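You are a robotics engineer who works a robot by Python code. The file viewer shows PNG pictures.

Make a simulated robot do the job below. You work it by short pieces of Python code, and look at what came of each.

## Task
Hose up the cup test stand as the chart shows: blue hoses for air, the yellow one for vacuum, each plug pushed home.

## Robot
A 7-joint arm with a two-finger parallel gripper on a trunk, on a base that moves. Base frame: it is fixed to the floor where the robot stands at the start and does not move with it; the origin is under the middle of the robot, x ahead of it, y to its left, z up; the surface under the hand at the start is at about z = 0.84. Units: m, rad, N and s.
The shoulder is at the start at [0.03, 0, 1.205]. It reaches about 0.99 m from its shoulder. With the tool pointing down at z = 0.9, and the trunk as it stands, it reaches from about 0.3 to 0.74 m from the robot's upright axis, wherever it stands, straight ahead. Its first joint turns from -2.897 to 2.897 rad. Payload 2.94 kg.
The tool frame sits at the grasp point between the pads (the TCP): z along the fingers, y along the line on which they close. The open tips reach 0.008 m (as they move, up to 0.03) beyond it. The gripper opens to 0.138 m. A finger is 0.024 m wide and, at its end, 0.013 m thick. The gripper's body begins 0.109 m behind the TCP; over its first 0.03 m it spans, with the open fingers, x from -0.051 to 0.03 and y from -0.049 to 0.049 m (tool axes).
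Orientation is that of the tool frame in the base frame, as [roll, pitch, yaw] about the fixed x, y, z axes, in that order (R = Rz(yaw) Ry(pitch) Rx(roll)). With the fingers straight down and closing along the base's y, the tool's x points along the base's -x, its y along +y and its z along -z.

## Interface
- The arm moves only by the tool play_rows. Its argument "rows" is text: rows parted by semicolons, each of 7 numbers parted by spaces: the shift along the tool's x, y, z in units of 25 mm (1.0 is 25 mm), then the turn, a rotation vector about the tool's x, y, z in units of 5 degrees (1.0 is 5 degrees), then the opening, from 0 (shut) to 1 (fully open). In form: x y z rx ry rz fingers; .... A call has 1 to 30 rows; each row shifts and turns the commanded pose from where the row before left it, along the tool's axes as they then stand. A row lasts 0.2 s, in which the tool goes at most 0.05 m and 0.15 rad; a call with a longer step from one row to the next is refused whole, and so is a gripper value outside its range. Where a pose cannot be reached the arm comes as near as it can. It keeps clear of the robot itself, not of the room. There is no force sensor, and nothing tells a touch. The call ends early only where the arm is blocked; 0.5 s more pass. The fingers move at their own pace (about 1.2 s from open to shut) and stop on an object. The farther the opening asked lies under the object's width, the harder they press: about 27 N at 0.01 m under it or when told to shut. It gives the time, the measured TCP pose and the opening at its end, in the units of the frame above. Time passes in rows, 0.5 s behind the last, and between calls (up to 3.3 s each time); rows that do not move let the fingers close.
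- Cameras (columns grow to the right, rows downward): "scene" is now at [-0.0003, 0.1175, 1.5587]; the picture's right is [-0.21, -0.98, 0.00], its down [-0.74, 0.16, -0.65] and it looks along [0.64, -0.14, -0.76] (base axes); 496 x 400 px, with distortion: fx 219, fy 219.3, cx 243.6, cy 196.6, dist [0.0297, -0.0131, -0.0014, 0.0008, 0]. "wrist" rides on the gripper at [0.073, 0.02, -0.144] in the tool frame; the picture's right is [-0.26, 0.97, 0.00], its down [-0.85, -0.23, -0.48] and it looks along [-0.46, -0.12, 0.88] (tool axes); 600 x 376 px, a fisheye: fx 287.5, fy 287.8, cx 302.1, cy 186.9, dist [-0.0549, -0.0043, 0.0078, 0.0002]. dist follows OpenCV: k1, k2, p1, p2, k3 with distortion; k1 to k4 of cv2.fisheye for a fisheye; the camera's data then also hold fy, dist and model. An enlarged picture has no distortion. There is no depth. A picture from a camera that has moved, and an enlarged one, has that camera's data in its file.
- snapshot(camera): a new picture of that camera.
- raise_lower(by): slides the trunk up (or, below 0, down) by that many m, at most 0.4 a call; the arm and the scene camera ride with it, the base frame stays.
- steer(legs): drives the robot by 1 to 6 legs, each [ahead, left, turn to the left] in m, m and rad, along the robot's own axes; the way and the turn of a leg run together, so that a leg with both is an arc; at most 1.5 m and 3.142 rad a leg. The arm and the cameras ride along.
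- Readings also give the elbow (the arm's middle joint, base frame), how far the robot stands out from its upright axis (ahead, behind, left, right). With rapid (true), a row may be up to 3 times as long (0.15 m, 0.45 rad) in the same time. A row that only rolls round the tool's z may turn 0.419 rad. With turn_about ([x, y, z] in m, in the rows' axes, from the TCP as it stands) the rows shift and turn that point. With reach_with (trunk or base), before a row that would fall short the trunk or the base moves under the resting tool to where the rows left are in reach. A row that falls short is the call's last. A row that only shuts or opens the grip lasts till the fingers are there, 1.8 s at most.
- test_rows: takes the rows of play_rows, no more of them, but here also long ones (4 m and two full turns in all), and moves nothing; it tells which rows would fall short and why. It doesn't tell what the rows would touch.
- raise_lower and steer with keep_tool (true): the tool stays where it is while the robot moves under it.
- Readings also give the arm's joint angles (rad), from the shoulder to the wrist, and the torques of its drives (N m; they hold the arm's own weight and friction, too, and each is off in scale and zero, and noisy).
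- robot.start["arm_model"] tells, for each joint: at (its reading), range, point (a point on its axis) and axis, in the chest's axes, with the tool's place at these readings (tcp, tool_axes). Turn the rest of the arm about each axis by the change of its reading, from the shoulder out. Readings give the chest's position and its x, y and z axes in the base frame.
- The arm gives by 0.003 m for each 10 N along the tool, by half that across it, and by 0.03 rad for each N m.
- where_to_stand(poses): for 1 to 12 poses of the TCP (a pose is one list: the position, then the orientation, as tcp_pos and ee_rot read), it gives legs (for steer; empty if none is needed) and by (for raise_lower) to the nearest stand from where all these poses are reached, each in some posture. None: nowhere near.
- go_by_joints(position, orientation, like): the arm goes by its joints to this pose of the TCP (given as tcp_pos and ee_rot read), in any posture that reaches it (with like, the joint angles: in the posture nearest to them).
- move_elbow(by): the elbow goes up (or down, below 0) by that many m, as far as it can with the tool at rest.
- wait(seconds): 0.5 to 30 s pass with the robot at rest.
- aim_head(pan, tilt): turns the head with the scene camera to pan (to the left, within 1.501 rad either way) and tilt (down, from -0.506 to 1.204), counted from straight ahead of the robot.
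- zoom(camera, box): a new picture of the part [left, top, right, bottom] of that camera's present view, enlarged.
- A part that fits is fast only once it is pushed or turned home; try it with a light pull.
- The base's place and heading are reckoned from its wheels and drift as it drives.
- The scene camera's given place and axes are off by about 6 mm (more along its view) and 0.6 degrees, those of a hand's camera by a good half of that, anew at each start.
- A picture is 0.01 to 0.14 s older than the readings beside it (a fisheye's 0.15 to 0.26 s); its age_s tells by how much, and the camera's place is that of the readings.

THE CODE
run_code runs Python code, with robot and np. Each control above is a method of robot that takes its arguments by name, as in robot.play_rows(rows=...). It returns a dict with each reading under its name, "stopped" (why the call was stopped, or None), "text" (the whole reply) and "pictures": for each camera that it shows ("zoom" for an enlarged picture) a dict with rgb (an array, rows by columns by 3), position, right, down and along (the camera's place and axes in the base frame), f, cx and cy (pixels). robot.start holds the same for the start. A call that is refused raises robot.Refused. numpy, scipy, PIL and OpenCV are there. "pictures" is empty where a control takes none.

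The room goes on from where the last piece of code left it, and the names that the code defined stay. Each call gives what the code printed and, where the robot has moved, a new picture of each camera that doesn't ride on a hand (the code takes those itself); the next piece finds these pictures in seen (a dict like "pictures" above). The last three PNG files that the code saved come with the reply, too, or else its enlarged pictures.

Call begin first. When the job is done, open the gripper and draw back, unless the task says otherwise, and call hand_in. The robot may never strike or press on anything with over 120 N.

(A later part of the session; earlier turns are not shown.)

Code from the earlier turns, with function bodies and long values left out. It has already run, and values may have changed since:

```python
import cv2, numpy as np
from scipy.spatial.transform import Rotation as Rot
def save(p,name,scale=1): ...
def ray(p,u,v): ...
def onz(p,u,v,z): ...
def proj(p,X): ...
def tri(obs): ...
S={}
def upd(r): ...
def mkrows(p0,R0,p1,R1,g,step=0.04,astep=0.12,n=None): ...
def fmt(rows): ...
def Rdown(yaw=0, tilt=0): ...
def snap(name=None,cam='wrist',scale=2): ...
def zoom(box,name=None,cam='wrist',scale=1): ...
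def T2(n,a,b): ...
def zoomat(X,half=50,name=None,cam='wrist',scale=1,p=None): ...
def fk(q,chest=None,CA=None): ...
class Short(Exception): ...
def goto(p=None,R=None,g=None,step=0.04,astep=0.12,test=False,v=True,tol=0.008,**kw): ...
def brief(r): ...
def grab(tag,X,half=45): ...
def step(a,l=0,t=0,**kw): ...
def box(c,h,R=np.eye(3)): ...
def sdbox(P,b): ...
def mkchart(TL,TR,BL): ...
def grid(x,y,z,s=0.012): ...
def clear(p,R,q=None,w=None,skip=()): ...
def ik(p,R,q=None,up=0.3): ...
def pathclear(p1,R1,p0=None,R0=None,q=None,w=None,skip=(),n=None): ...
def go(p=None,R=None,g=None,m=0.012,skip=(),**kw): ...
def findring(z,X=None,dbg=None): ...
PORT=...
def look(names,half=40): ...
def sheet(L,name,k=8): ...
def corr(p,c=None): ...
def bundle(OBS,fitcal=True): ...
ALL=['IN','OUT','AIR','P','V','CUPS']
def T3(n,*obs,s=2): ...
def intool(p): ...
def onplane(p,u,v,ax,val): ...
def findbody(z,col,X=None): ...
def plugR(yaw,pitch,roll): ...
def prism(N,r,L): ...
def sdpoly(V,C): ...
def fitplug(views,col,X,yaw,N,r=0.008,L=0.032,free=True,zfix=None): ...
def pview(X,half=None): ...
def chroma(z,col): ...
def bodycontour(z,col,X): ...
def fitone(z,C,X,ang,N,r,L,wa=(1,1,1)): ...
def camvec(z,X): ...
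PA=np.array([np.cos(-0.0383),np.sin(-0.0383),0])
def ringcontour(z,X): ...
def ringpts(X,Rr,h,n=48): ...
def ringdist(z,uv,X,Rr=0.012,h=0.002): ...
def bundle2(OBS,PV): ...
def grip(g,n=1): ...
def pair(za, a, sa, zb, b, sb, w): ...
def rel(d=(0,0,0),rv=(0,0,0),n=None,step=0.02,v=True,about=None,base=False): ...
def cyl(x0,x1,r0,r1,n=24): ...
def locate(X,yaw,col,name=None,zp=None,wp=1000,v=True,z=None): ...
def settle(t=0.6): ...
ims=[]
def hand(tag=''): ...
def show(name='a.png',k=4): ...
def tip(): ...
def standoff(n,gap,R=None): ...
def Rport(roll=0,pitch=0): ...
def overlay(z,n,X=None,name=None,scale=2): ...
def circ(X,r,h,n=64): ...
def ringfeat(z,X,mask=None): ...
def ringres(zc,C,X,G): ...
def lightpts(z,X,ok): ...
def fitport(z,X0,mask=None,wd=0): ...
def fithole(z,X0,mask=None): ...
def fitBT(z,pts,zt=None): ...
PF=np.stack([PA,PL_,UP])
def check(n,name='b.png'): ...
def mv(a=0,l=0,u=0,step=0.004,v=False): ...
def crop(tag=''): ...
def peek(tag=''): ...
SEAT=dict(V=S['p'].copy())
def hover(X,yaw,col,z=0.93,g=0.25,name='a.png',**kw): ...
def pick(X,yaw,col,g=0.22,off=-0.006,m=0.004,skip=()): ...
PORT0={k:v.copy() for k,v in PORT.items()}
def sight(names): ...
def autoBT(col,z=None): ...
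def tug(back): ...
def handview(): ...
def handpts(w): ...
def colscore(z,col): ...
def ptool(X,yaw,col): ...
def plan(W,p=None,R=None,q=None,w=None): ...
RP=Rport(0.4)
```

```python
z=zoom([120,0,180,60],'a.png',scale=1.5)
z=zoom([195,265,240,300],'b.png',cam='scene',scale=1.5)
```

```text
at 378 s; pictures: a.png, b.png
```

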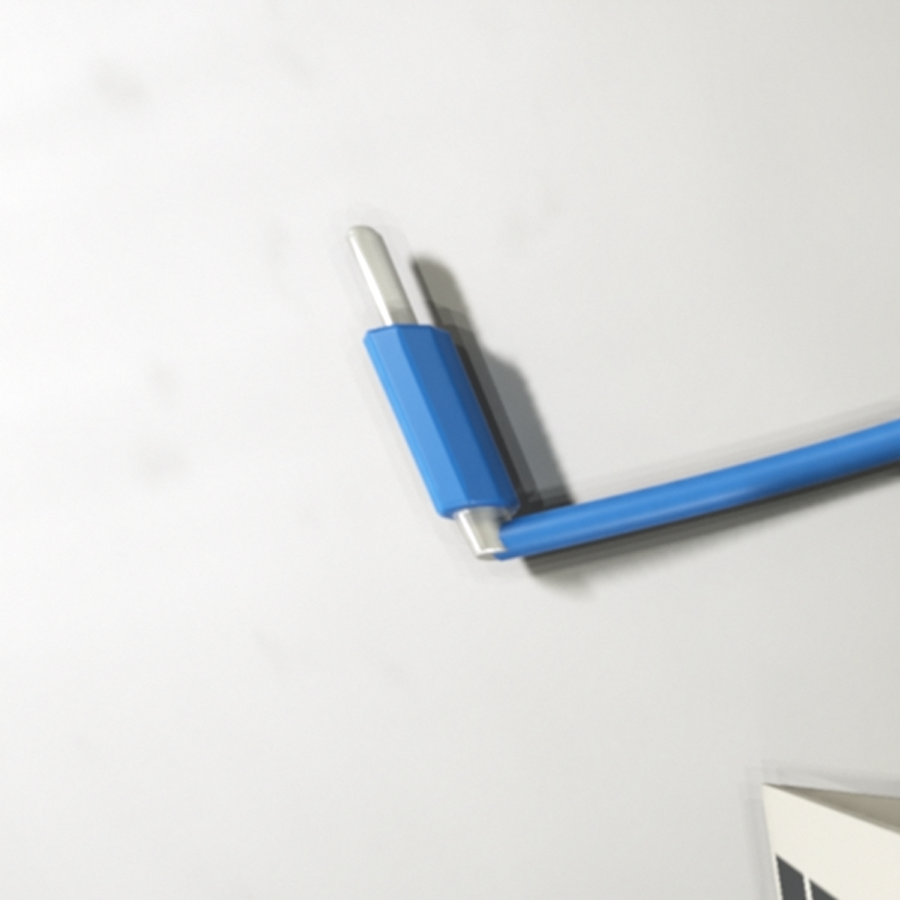

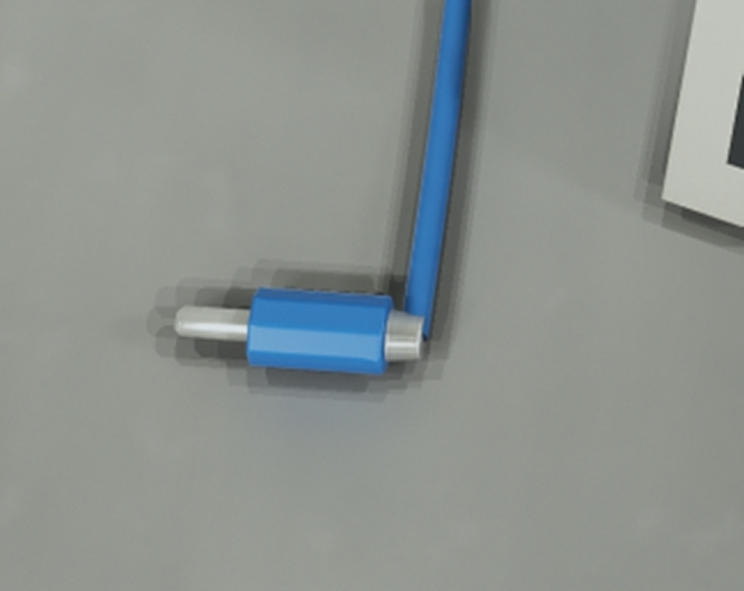

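```python
def Rr(roll,yaw): return Rot.from_rotvec(PA*roll).as_matrix()@Rdown(yaw)
go([0.665,0.0,1.05],Rdown(-1.5),step=0.015)
go([0.655,-0.01,0.95],Rdown(-1.4),step=0.015);settle()
sight(['P','AIR']);w=snap('a.png')
go([0.648,-0.02,0.92],Rr(0.35,-0.7),step=0.01,astep=0.06);settle()
sight(['P','AIR']);w=snap('b.png');show('c.png')
```

```text
t 380.8 p [0.6656 0.0007 1.0495] rot [ 3.139 -0.003  1.635] w 0.0138 elb [0.3706, 0.082, 1.4896] q [0.058, 0.569, -0.195, 1.613, 0.131, 0.97, 1.216] 
t 383.0 p [ 0.6538 -0.0106  0.949 ] rot [3.137 0.001 1.745] w 0.0138 elb [0.4038, 0.0683, 1.4576] q [0.112, 0.709, -0.15, 1.703, 0.147, 0.738, 1.068] 
P [ 0.7008 -0.0029  0.8865] vs map mm [1.8 4.2 0. ]
t 386.5 p [ 0.6475 -0.0212  0.9222] rot [ 2.858 -0.211  2.477] w 0.0138 elb [0.396, -0.0548, 1.4178] q [0.599, 0.855, 0.26, 1.604, 0.178, 0.836, 0.161] 
P [ 0.7    -0.003   0.8865] vs map mm [1.  4.1 0. ]
AIR [0.7056 0.1397 0.8865] vs map mm [2.  2.1 0. ]
at 387 s; pictures: scene, a.png, b.png, c.png
```

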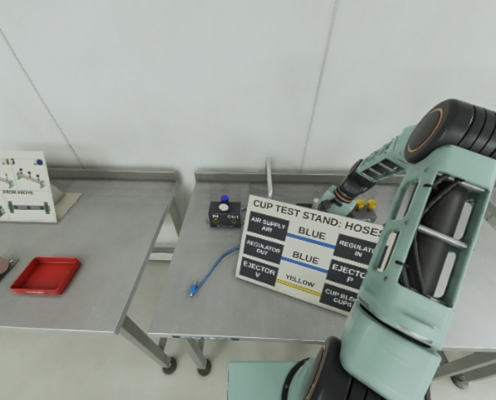

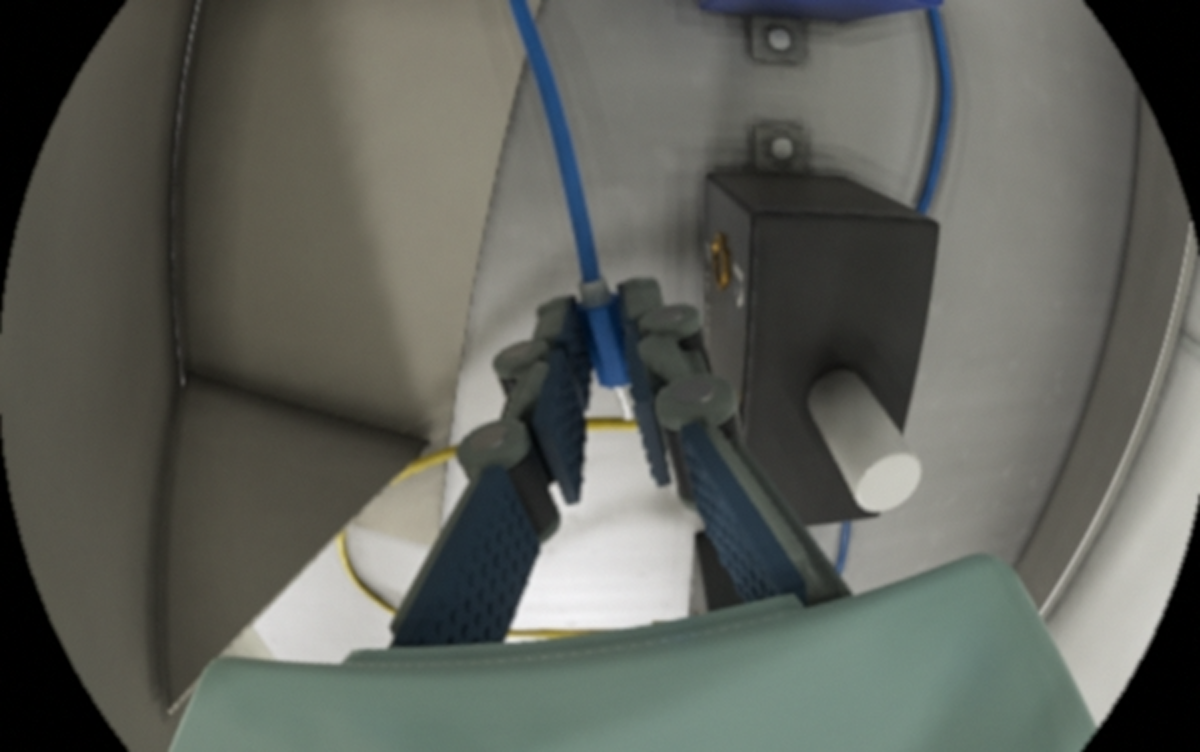

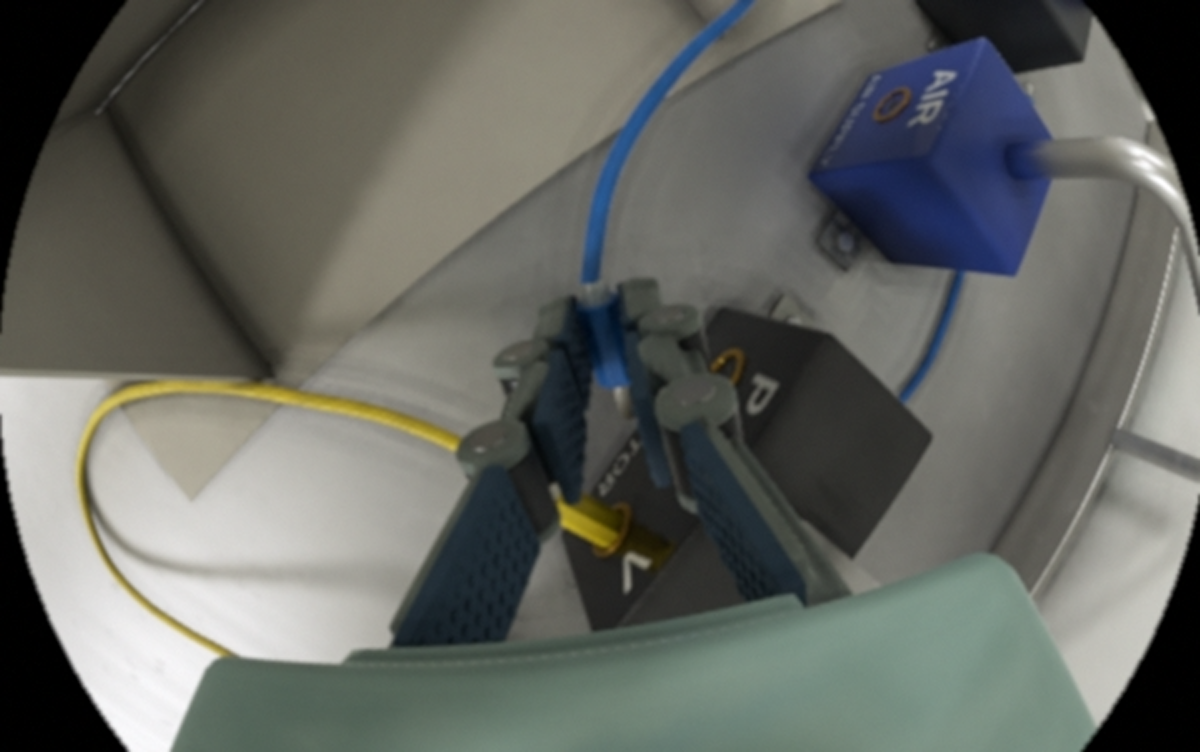

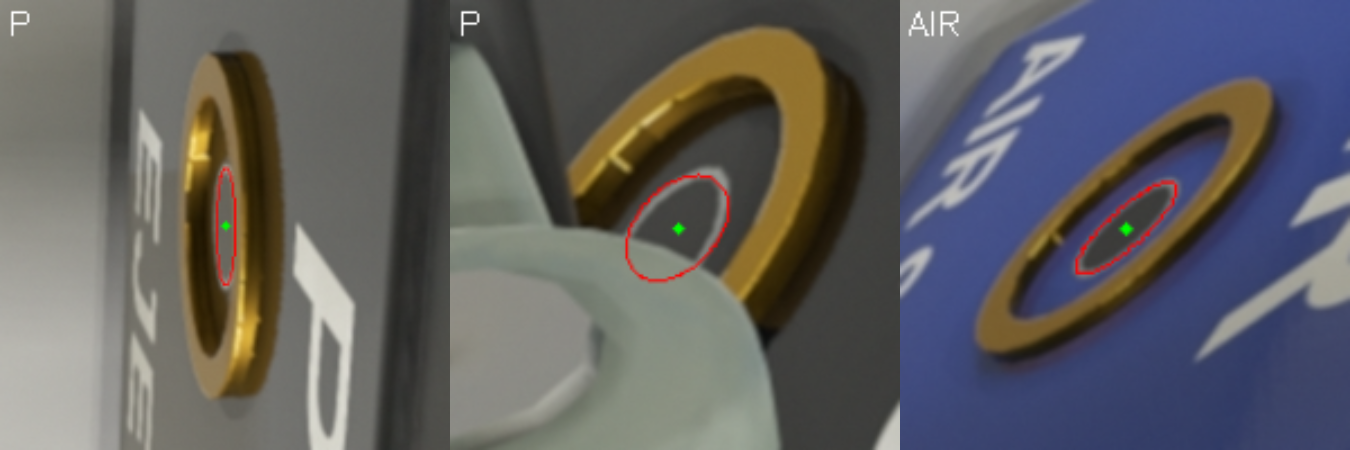

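```python
for n in ALL: PORT[n]=PORT0[n]+[0.0015,0.0033,0]
go(standoff('P',0.013,RP),RP,step=0.008,astep=0.06,m=0.01);settle()
BT=autoBT('b')
sight(['AIR']);ims.clear()
d=check('P',None);crop('13')
mv(d[0]-0.005,d[1],d[2]);d=check('P','b.png');crop('5')
show('a.png')
```

```text
t 389.8 p [ 0.6532 -0.0095  0.9053] rot [ 2.745 -0.007  3.106] w 0.0138 elb [0.3899, -0.0907, 1.3936] q [0.709, 0.941, 0.429, 1.571, 0.033, 0.831, -0.398] 
BT [-0.005   0.0002] e 0.25 172
AIR [0.7051 0.1383 0.8865] vs map mm [ 0.  -2.6  0. ]
P hole [ 0.7    -0.0047  0.8859] e 0.83 to go (along,left,up) mm [11.6 -0.4  1.1] w 0.0138 tq [0.4, -18.73, 3.31, -4.19, 0.51, 0.4, -0.08]
P hole [ 0.6992 -0.0033  0.8857] e 0.78 to go (along,left,up) mm [ 5.2 -0.3 -0.2] w 0.0138 tq [0.4, -18.87, 3.4, -4.11, 0.52, 0.41, -0.07]
at 396 s; pictures: scene, b.png, a.png
```

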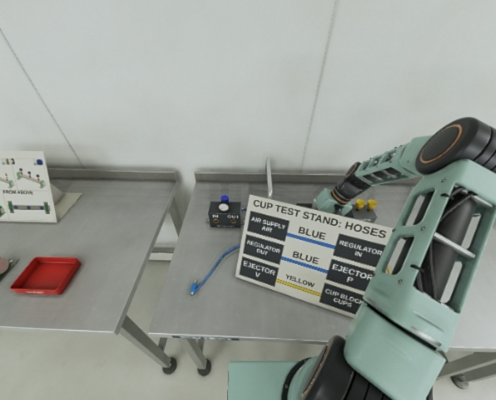

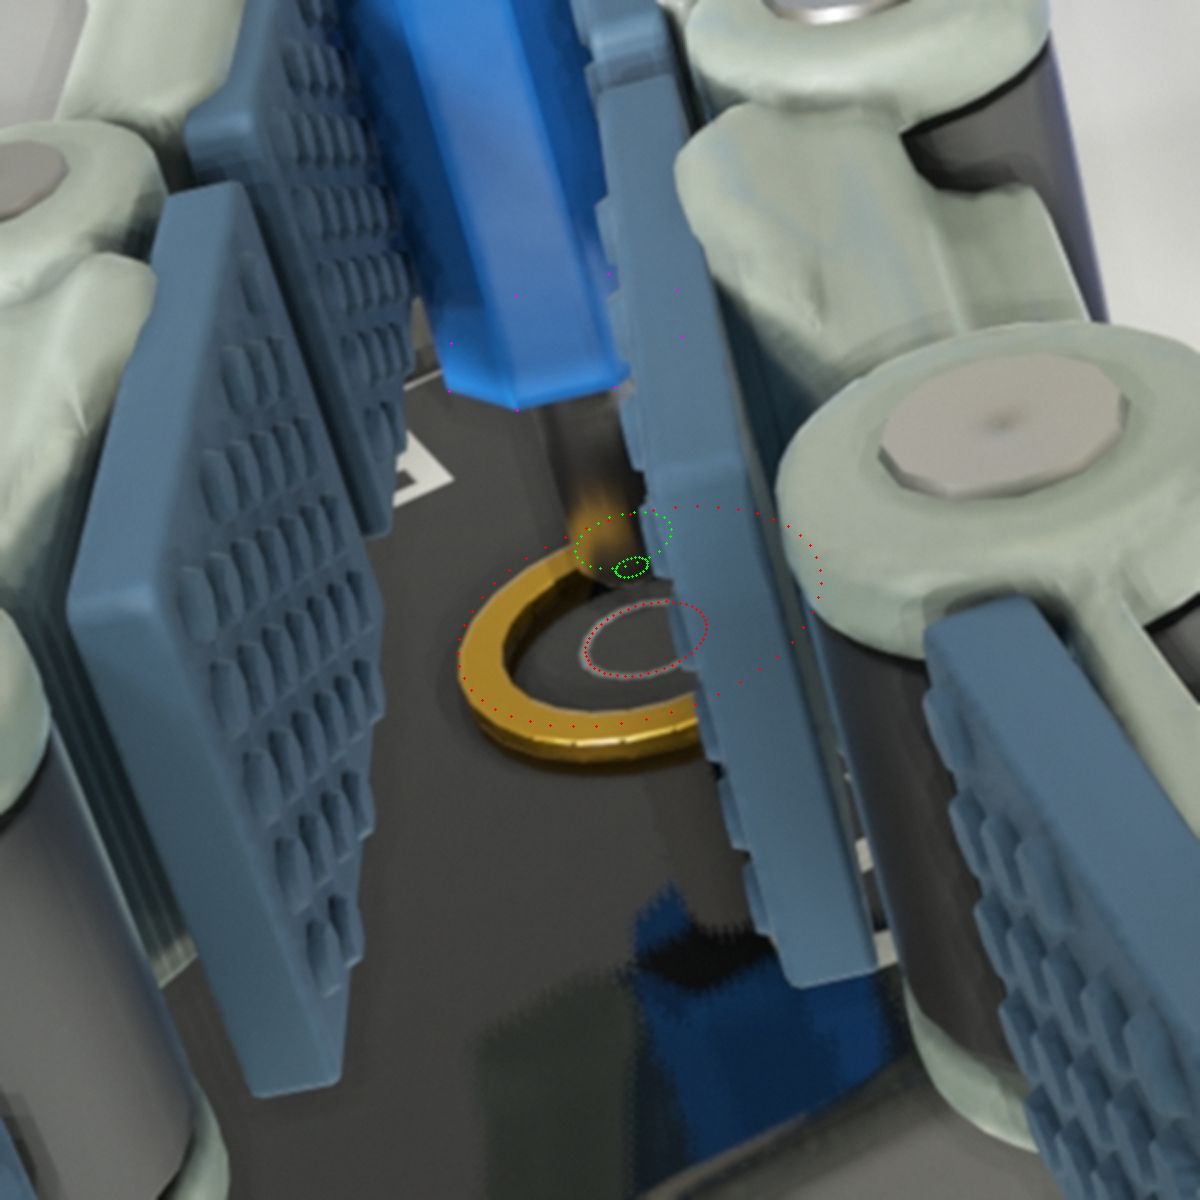

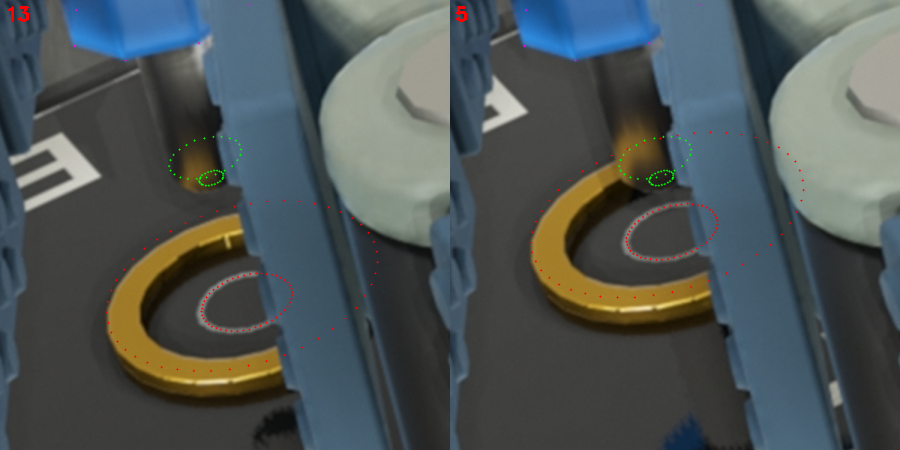

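```python
def force():
    # rough push along the port axis from the change in the drive torques
    pts,axs,tp,tR=fk(S['q']);T=S['p']+S['R']@BT;J=np.cross(axs,T-pts);dt=np.array(S['r']['joint torques'])-S['tq0']
    Wt=1/np.array([.2,.3,.2,.2,.05,.05,.05]);F=np.linalg.lstsq(J*Wt[:,None],dt*Wt,rcond=None)[0];return PF@F
def feed(n,d):
    S['tq0']=np.array(S['r']['joint torques'])
    mv(d[0]-0.003,0.6*d[1],0.6*d[2]);d=check(n,None);crop('3')
    mv(0.002,0.6*d[1],0.5*d[2]);d=check(n,None);crop('1')
    for i,a in enumerate((0.002,0.003,0.003,0.003)):
        mv(a);peek('in%d'%i);F=force();print('   F',np.round(F,1))
        if abs(F[0])>6.5: print('resists');break
    show('a.png',3)
feed('P',d)
```

```text
P hole [ 0.7002 -0.0045  0.8861] e 0.75 to go (along,left,up) mm [ 3.2 -0.6  0.1] w 0.0138 tq [0.42, -19.04, 3.36, -4.22, 0.53, 0.4, -0.05]
P hole [ 0.6999 -0.0032  0.8863] e 0.88 to go (along,left,up) mm [0.9 0.1 0.3] w 0.0138 tq [0.45, -18.91, 3.25, -4.5, 0.52, 0.39, -0.07]
in0 p [ 0.6671 -0.0117  0.9073] rot [2.745, -0.005, 3.106] w 0.0138 tq [0.48, -18.91, 3.26, -4.21, 0.53, 0.38, -0.06]
   F [ 0.1 -0.1  0.1]
in1 p [ 0.6682 -0.012   0.9056] rot [2.744, -0.007, 3.106] w 0.0138 tq [0.19, -20.18, 3.99, -5.74, 0.78, -0.07, -0.06]
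   F [ 2.  -0.3  1.9]
in2 p [ 0.6705 -0.0109  0.9054] rot [2.746, -0.011, 3.106] w 0.0138 tq [0.19, -21.46, 4.74, -6.56, 1.11, -0.37, -0.09]
   F [ 3.4 -0.1  3.8]
in3 p [ 0.6738 -0.0123  0.9066] rot [2.743, -0.012, 3.106] w 0.0138 tq [0.96, -21.69, 3.89, -6.68, 0.82, -0.55, -0.08]
   F [ 3.5 -1.5  3.3]
at 409 s; pictures: scene, a.png
```

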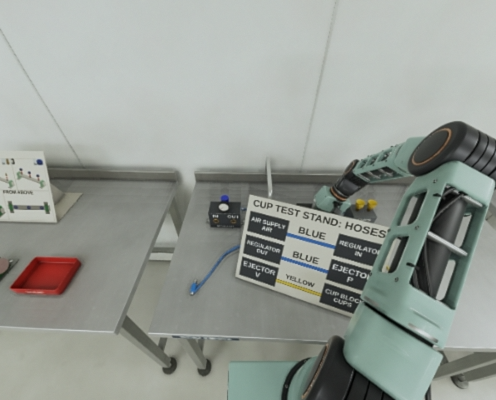

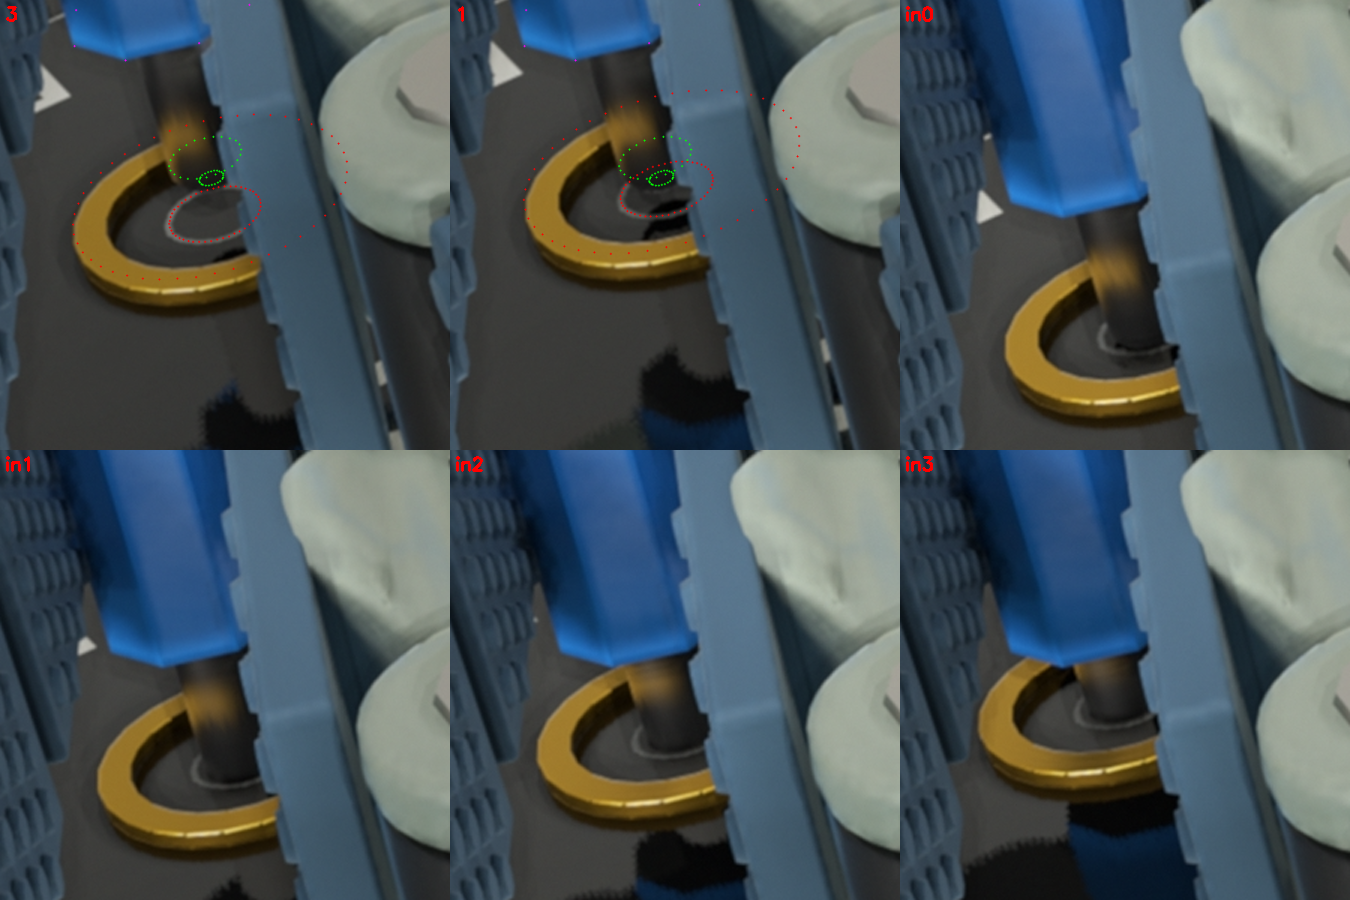

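```python
def home(u=0,l=0,n=4):
    mv(0.003,l,u);peek('a');print('   F',np.round(force(),1))
    grip(0.02);settle()
    for i in range(n):
        mv(0.003);peek('b%d'%i);F=force();print('   F',np.round(F,1))
        if F[0]>20: break
    show('a.png',3)
home(u=-0.001)
```

```text
a p [ 0.676  -0.0112  0.9065] rot [2.741, -0.01, 3.106] w 0.0138 tq [0.56, -21.07, 4.07, -7.01, 0.83, -1.0, -0.03]
   F [ 5.  -1.2  1.4]
b0 p [ 0.6774 -0.012   0.9062] rot [2.737, -0.01, 3.112] w 0.0138 tq [0.09, -21.94, 4.64, -8.78, 1.15, -2.11, -0.04]
   F [ 8.9 -1.1  0.9]
b1 p [ 0.6786 -0.012   0.9061] rot [2.738, -0.016, 3.112] w 0.0138 tq [-0.34, -22.15, 5.18, -10.03, 1.4, -3.09, 0.0]
   F [12.4 -0.9 -0.4]
b2 p [ 0.6811 -0.012   0.9055] rot [2.739, -0.012, 3.112] w 0.0138 tq [-0.13, -22.11, 4.93, -9.33, 1.32, -2.57, -0.04]
   F [10.6 -0.9  0.4]
b3 p [ 0.6812 -0.012   0.9056] rot [2.738, -0.017, 3.113] w 0.0138 tq [-0.57, -23.22, 6.14, -11.7, 1.8, -4.07, -0.02]
   F [16.1 -0.7  0.1]
at 415 s; pictures: scene, a.png
```

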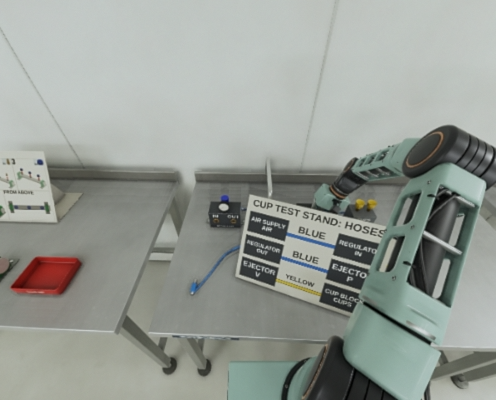

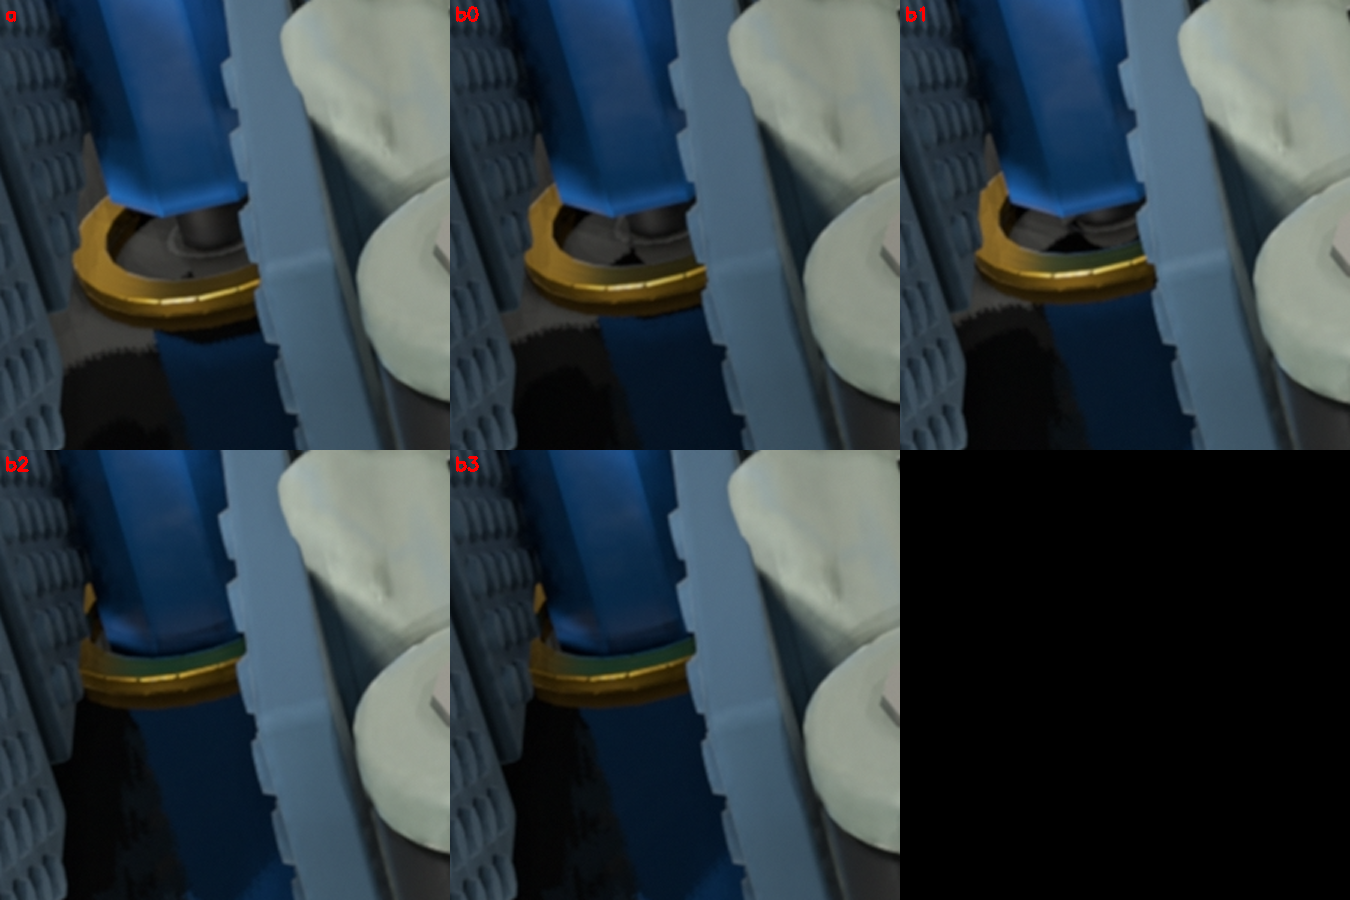

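```python
dp=tug(0.009)
assert abs(dp)<0.002
SEAT['P']=S['p'].copy()
grip(0.22);settle()
go(S['p']-S['R'][:,2]*0.035-PA*0.003,m=0.002,step=0.012);settle()
z=zoomat(PORT['P']-PA*0.01,45);ims.append(cv2.resize(z['rgb'],(450,450)));show('a.png')
go([0.675,-0.04,1.03],Rport(0.15),m=0.008)
go([0.69,0.10,1.16],Rdown(0));settle()
w=snap('b.png')
go([0.60,0.36,1.17],Rdown(0));go([0.50,0.38,1.05],Rdown(0),g=0.6);settle()
w=snap('c.png')
```

```text
relax p [ 0.6808 -0.0118  0.9051] rot [2.743, 0.0, 3.108] w 0.0138 tq [1.11, -19.36, 2.92, -3.59, 0.37, 0.9, -0.08]
pull5 p [ 0.6823 -0.0123  0.905 ] rot [2.746, 0.009, 3.1] w 0.0138 tq [0.87, -17.46, 2.33, -0.46, 0.03, 2.98, -0.09]
back p [ 0.6825 -0.0124  0.9052] rot [2.743, 0.003, 3.105] w 0.0138 tq [0.64, -18.99, 2.78, -3.38, 0.3, 0.97, -0.02]
moved under pull mm 1.5
[(0.0018, 'fing', 'ej', 0.0), (0.0258, 'body', 'sil', 0.0), (0.0264, 'fing', 'table', 0.0), (0.0274, 'fing', 'sil', 0.0)] 8.396676291698579e-05 [ 0.6988  0.9356  0.429   1.4545  0.0379  0.9435 -0.3902]
Traceback (most recent call last):
  File "code79", line 6, in <module>
    go(S['p']-S['R'][:,2]*0.035-PA*0.003,m=0.002,step=0.012);settle()
    ~~^^^^^^^^^^^^^^^^^^^^^^^^^^^^^^^^^^^^^^^^^^^^^^^^^^^^^^
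  File "code17", line 62, in go
    if c[0][0]<m or e>0.005: print(c[:4],e,q);raise Short('clearance')
                                              ^^^^^^^^^^^^^^^^^^^^^^^^
Short: clearance
at 421 s; pictures: scene, 1027_zoom.png, 1030_zoom.png, 1033_zoom.png
```

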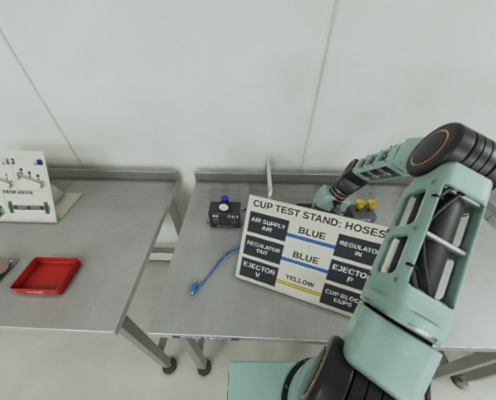

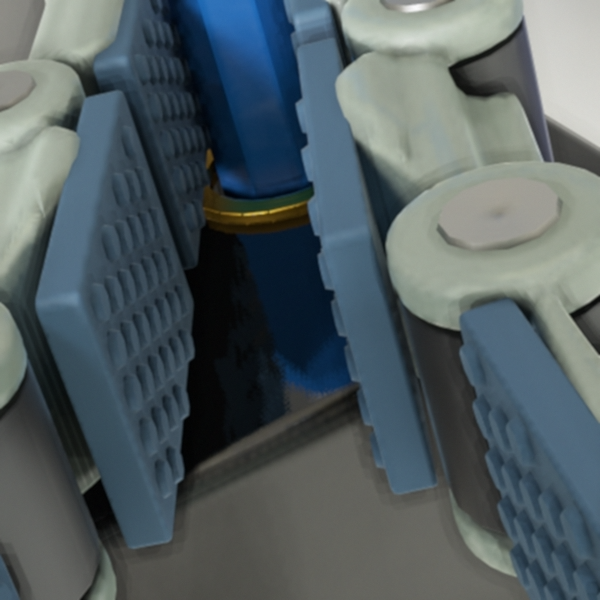

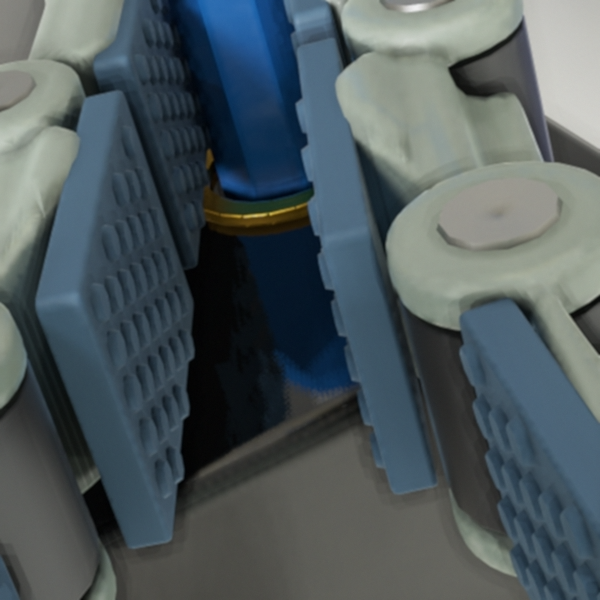

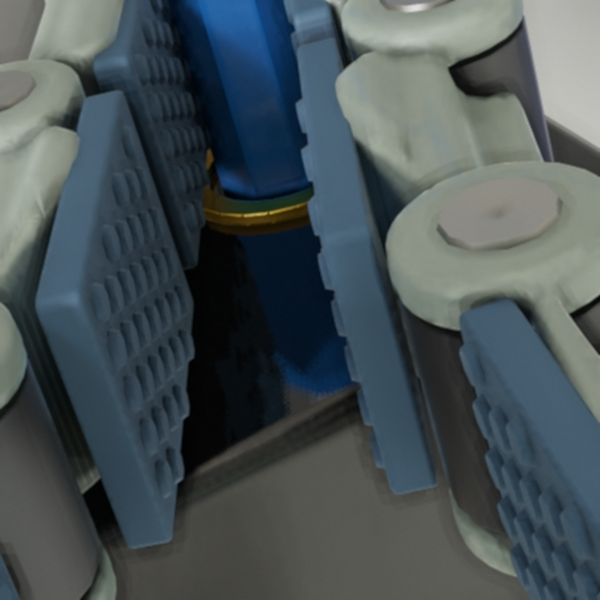

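```python
go(S['p']-S['R'][:,2]*0.035-PA*0.005,m=0.0,step=0.012);settle()
z=zoomat(PORT['P']-PA*0.01,45);ims.append(cv2.resize(z['rgb'],(450,450)));show('a.png')
go([0.675,-0.04,1.03],Rport(0.15),m=0.008)
go([0.69,0.10,1.16],Rdown(0));settle()
w=snap('b.png')
go([0.60,0.36,1.17],Rdown(0));go([0.47,0.39,1.03],Rdown(0),g=0.6);settle()
w=snap('c.png')
```

```text
t 421.8 p [ 0.6765 -0.0264  0.9374] rot [2.743 0.005 3.105] w 0.0308 elb [0.3934, -0.0853, 1.3974] q [0.7, 0.93, 0.428, 1.461, 0.042, 0.941, -0.393] 
t 423.4 p [ 0.6737 -0.0407  1.0277] rot [ 2.989 -0.004  3.102] w 0.0308 elb [0.368, -0.0263, 1.4644] q [0.56, 0.691, 0.328, 1.504, -0.073, 1.018, -0.213] 
t 424.8 p [0.6895 0.1    1.1622] rot [-3.133  0.001  3.138] w 0.0308 elb [0.3496, 0.0644, 1.5004] q [0.25, 0.511, 0.363, 1.389, -0.188, 1.276, 0.134] 
t 427.3 p [0.6    0.3565 1.1699] rot [ 3.141 -0.001  3.14 ] w 0.0308 elb [0.3256, 0.153, 1.5148] q [-0.192, 0.45, 0.44, 1.473, -0.195, 1.262, 0.66] 
t 428.8 p [0.4694 0.3943 1.0309] rot [3.141 0.    3.14 ] w 0.0825 elb [0.3044, 0.1725, 1.5226] q [-0.337, 0.417, 0.473, 1.984, -0.262, 0.799, 0.967]
at 429 s; pictures: scene, a.png, b.png, c.png
```

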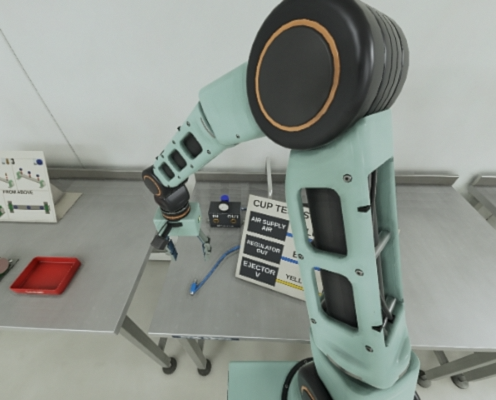

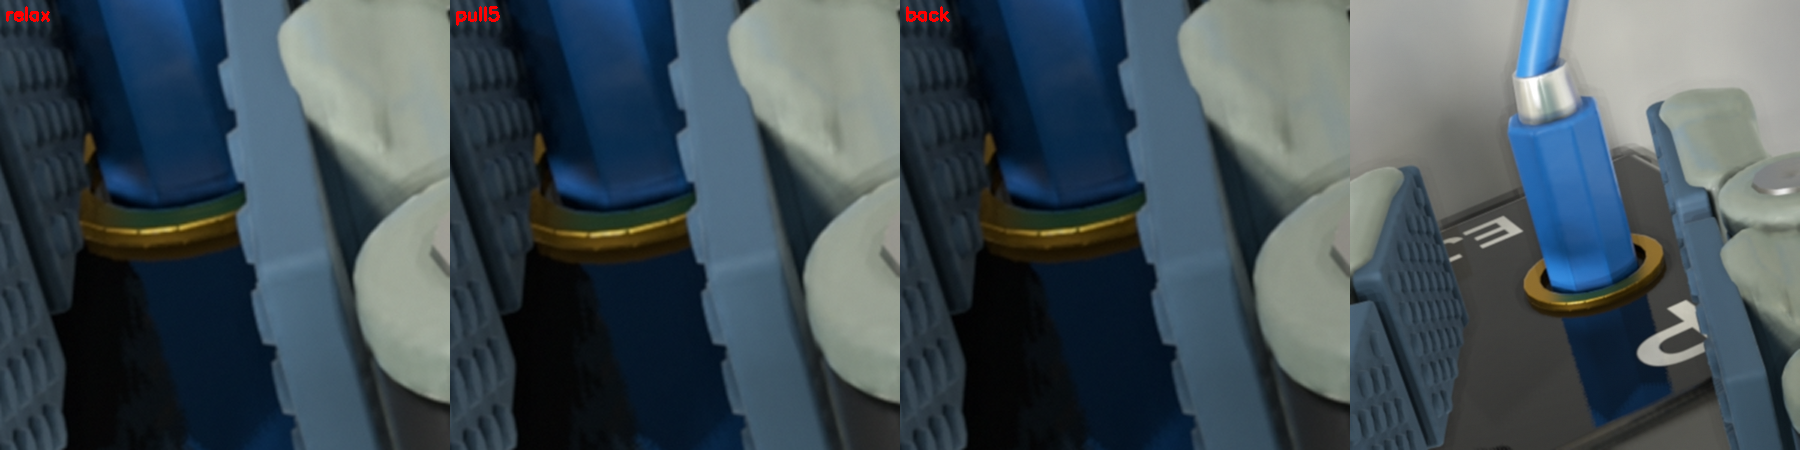

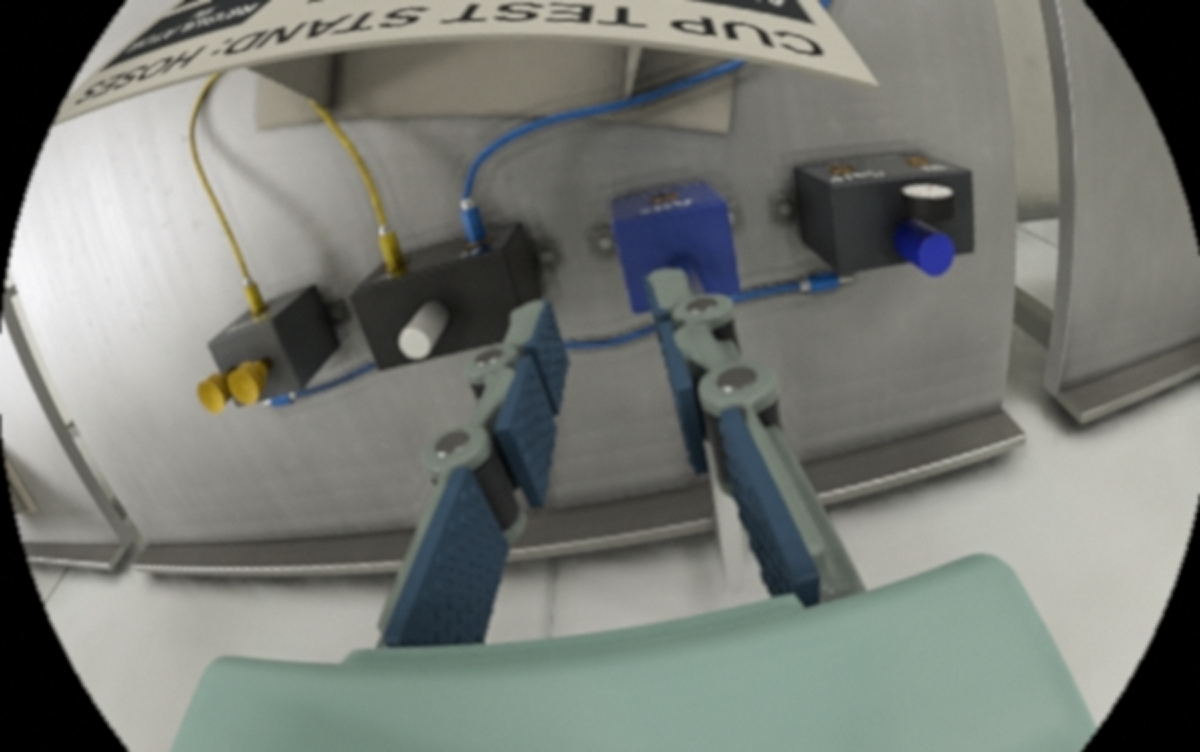

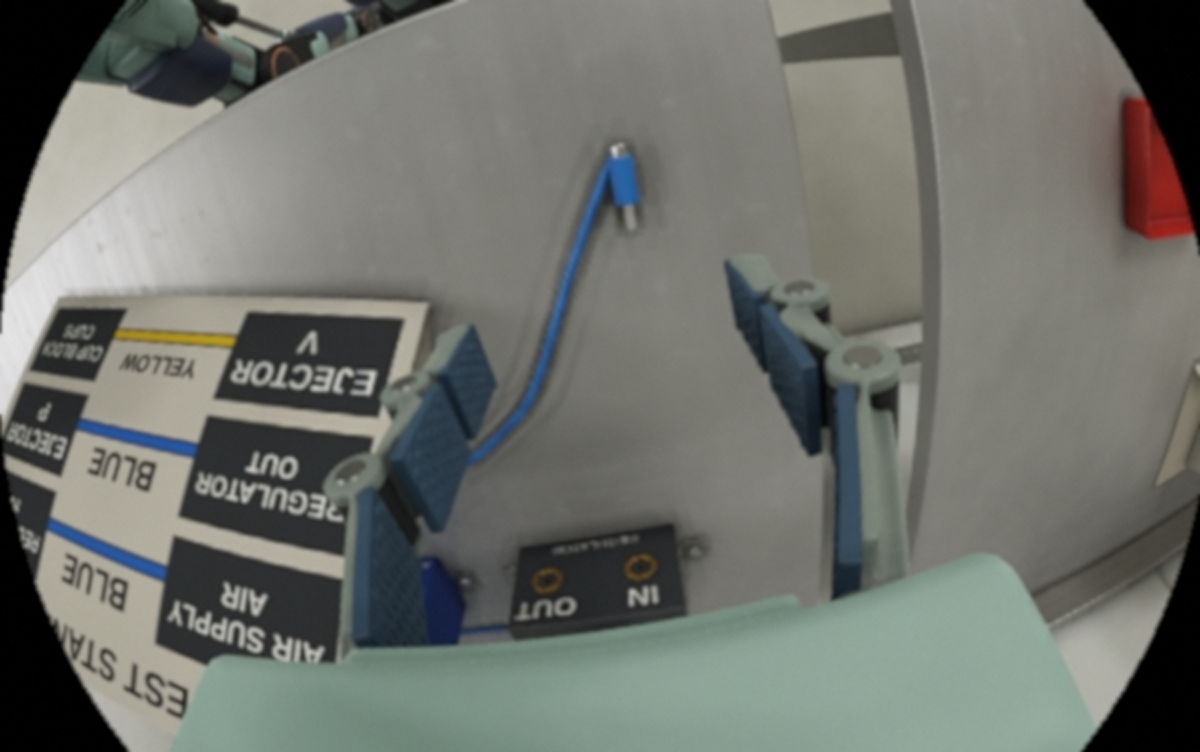

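```python
X=onz(corr(w),624/2,181/2,0.8468);print(X)
go([X[0]+0.02,X[1],0.93],Rdown(0),g=0.5);settle()
x,Xz=locate(X,0.05,'b','a.png',zp=0.8468);z=S['z']
w=snap('b.png')
```

```text
[0.45   0.4096 0.8468]
t 430.4 p [0.4725 0.4086 0.9299] rot [ 3.141 -0.003  3.14 ] w 0.0692 elb [0.3547, 0.2212, 1.4716] q [-0.457, 0.642, 0.36, 1.976, -0.384, 0.592, 1.08] 
plug [ 0.4514  0.4114  0.8437 -0.0696  0.0001  0.2617] e 1.38 on table [0.4507 0.4117 0.8468] tool [0.0211 0.0026 0.0865]
at 431 s; pictures: scene, a.png, b.png
```

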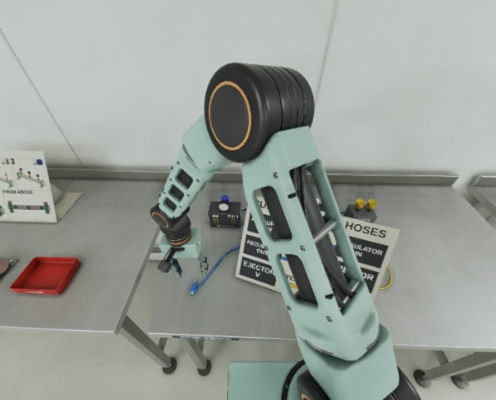

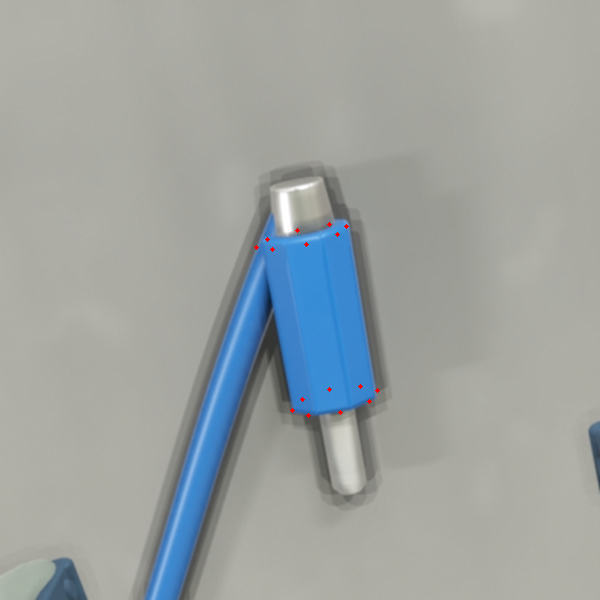

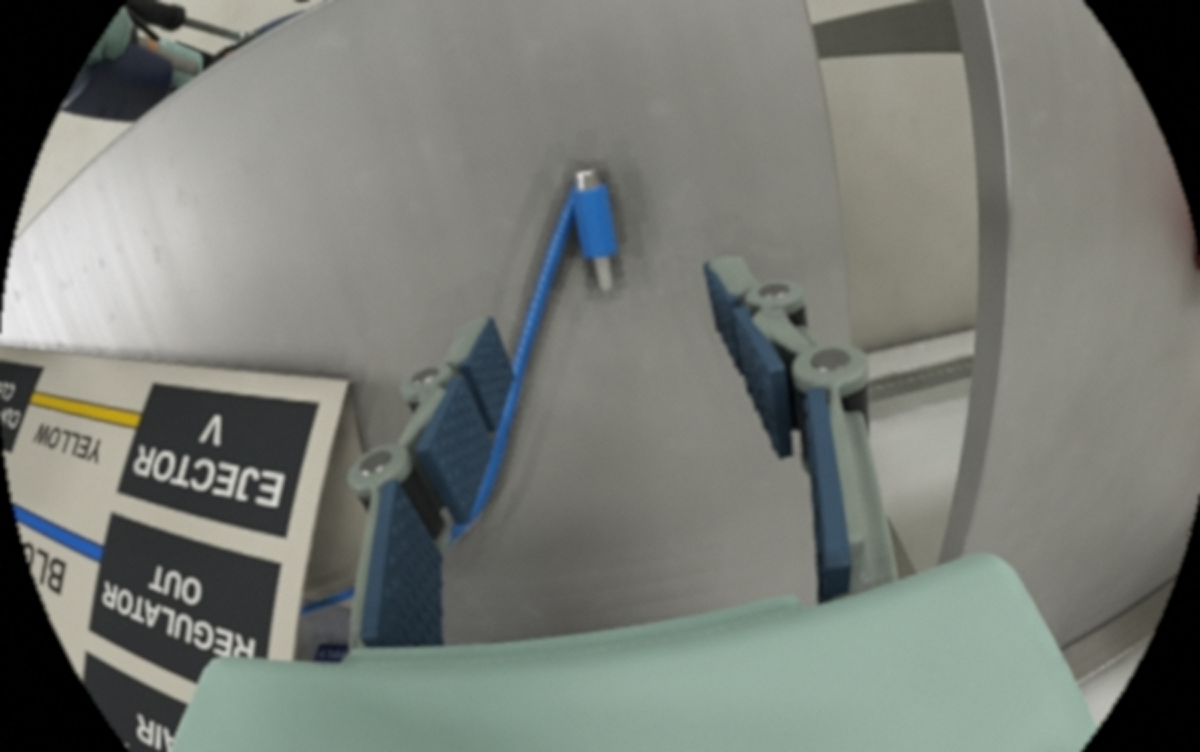

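```python
zc=corr(z);Pv=onz(zc,297,190,0.8468);Nt=onz(zc,350,490,0.8468);Hh=onz(zc,165,590,0.8435)
hd=np.arctan2(*(Nt-Pv)[1::-1]);print(Pv,Nt,np.linalg.norm(Nt-Pv),hd,np.arctan2(*(Hh-Pv)[1::-1]))
def fork(a,r,zz=0.872): 
    return np.r_[(Pv+r*np.array([np.cos(a),np.sin(a),0])+0.004*np.array([-np.sin(a),np.cos(a),0]))[:2],zz]
go(fork(hd,0.070,0.90),Rdown(hd),g=0.13);settle()
go(fork(hd,0.070),Rdown(hd),m=-0.001,step=0.01);settle();hand('down')
go(fork(hd,0.052),Rdown(hd),m=-0.002,step=0.006);settle()
z1=zoom([250,80,360,190]);ims.append(cv2.resize(z1['rgb'],(450,450)))
go(fork(hd+0.4,0.052),Rdown(hd+0.4),m=-0.002,step=0.005,astep=0.08);settle()
z1=zoom([250,80,360,190]);ims.append(cv2.resize(z1['rgb'],(450,450)));show('a.png')
```

```text
[0.4303 0.414  0.8468] [0.4802 0.4091 0.8468] 0.05010888994104513 -0.09659883839289106 -0.6133391433876432
t 432.0 p [0.5014 0.4108 0.9001] rot [3.141 0.006 3.045] w 0.0179 elb [0.3787, 0.2322, 1.4514] q [-0.475, 0.735, 0.298, 1.894, -0.386, 0.565, 1.133] 
t 433.7 p [0.499  0.4118 0.8711] rot [-3.138 -0.004  3.048] w 0.0179 elb [0.3921, 0.2483, 1.4298] q [-0.496, 0.805, 0.274, 1.873, -0.398, 0.524, 1.141] 
t 435.1 p [0.4834 0.4121 0.8709] rot [-3.14  -0.002  3.048] w 0.0179 elb [0.3814, 0.249, 1.4393] q [-0.515, 0.789, 0.278, 1.918, -0.421, 0.496, 1.19] 
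t 437.2 p [0.478  0.4337 0.8737] rot [-3.138  0.003 -2.841] w 0.0179 elb [0.3923, 0.2497, 1.4308] q [-0.501, 0.813, 0.358, 1.881, -0.531, 0.541, 0.925]
at 438 s; pictures: scene, a.png
```

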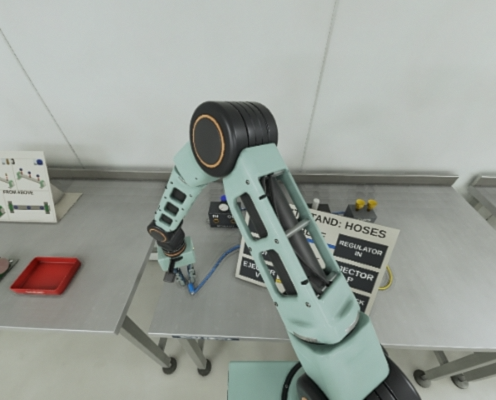

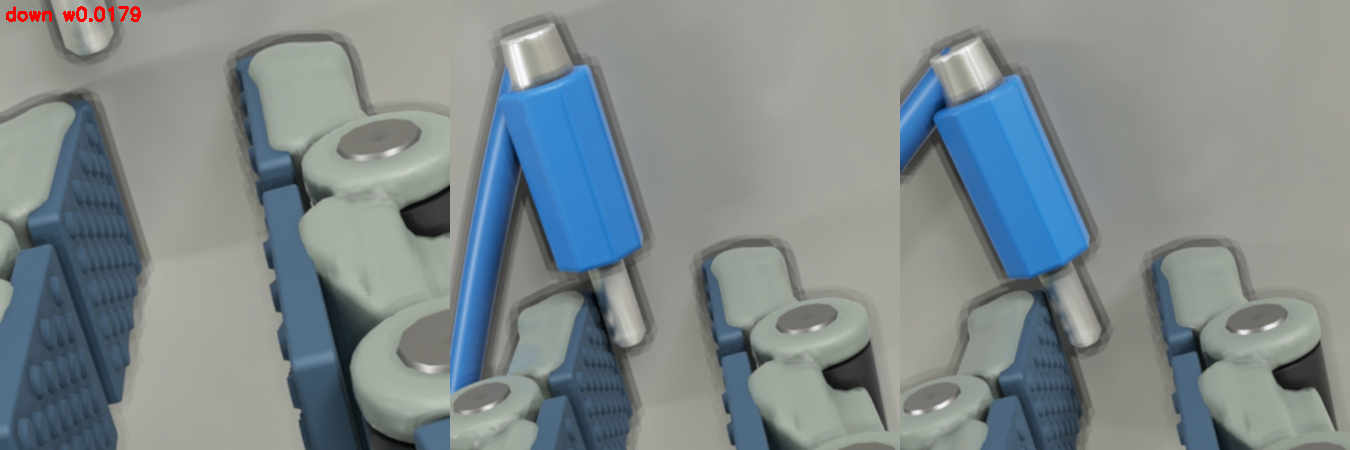

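```python
for a in(0.8,1.2,1.6,2.0,2.3):
    go(fork(hd+a,0.052),Rdown(hd+a),m=-0.003,step=0.006,astep=0.1,v=False)
    if a in(1.2,2.3): settle();z1=zoom([250,80,360,190]);ims.append(cv2.resize(z1['rgb'],(450,450)))
go(S['p']+[0,0,0.04],m=-0.003,step=0.015)
yaw=hd+2.35;X=Pv+0.021*np.array([np.cos(yaw),np.sin(yaw),0])
X,yaw=hover(X,yaw,'b',z=0.915,g=0.3,name='b.png');show('a.png')
```

```text
t 446.4 p [0.3975 0.4539 0.9108] rot [ 3.14  -0.002 -0.933] w 0.0179 elb [0.4064, 0.2057, 1.4331] q [-0.288, 0.831, 0.82, 2.023, -0.948, 0.73, -0.482] 
t 447.3 p [0.4195 0.4258 0.916 ] rot [-3.138  0.002 -0.896] w 0.0409 elb [0.4149, 0.1765, 1.4394] q [-0.187, 0.806, 0.833, 2.063, -0.951, 0.71, -0.59] 
plug [0.4301 0.4291 0.8477 2.4381 0.0001 0.0187] e 0.12 on table [0.4302 0.4285 0.8495] tool [ 0.0042 -0.0102  0.0683]
at 448 s; pictures: scene, b.png, a.png
```

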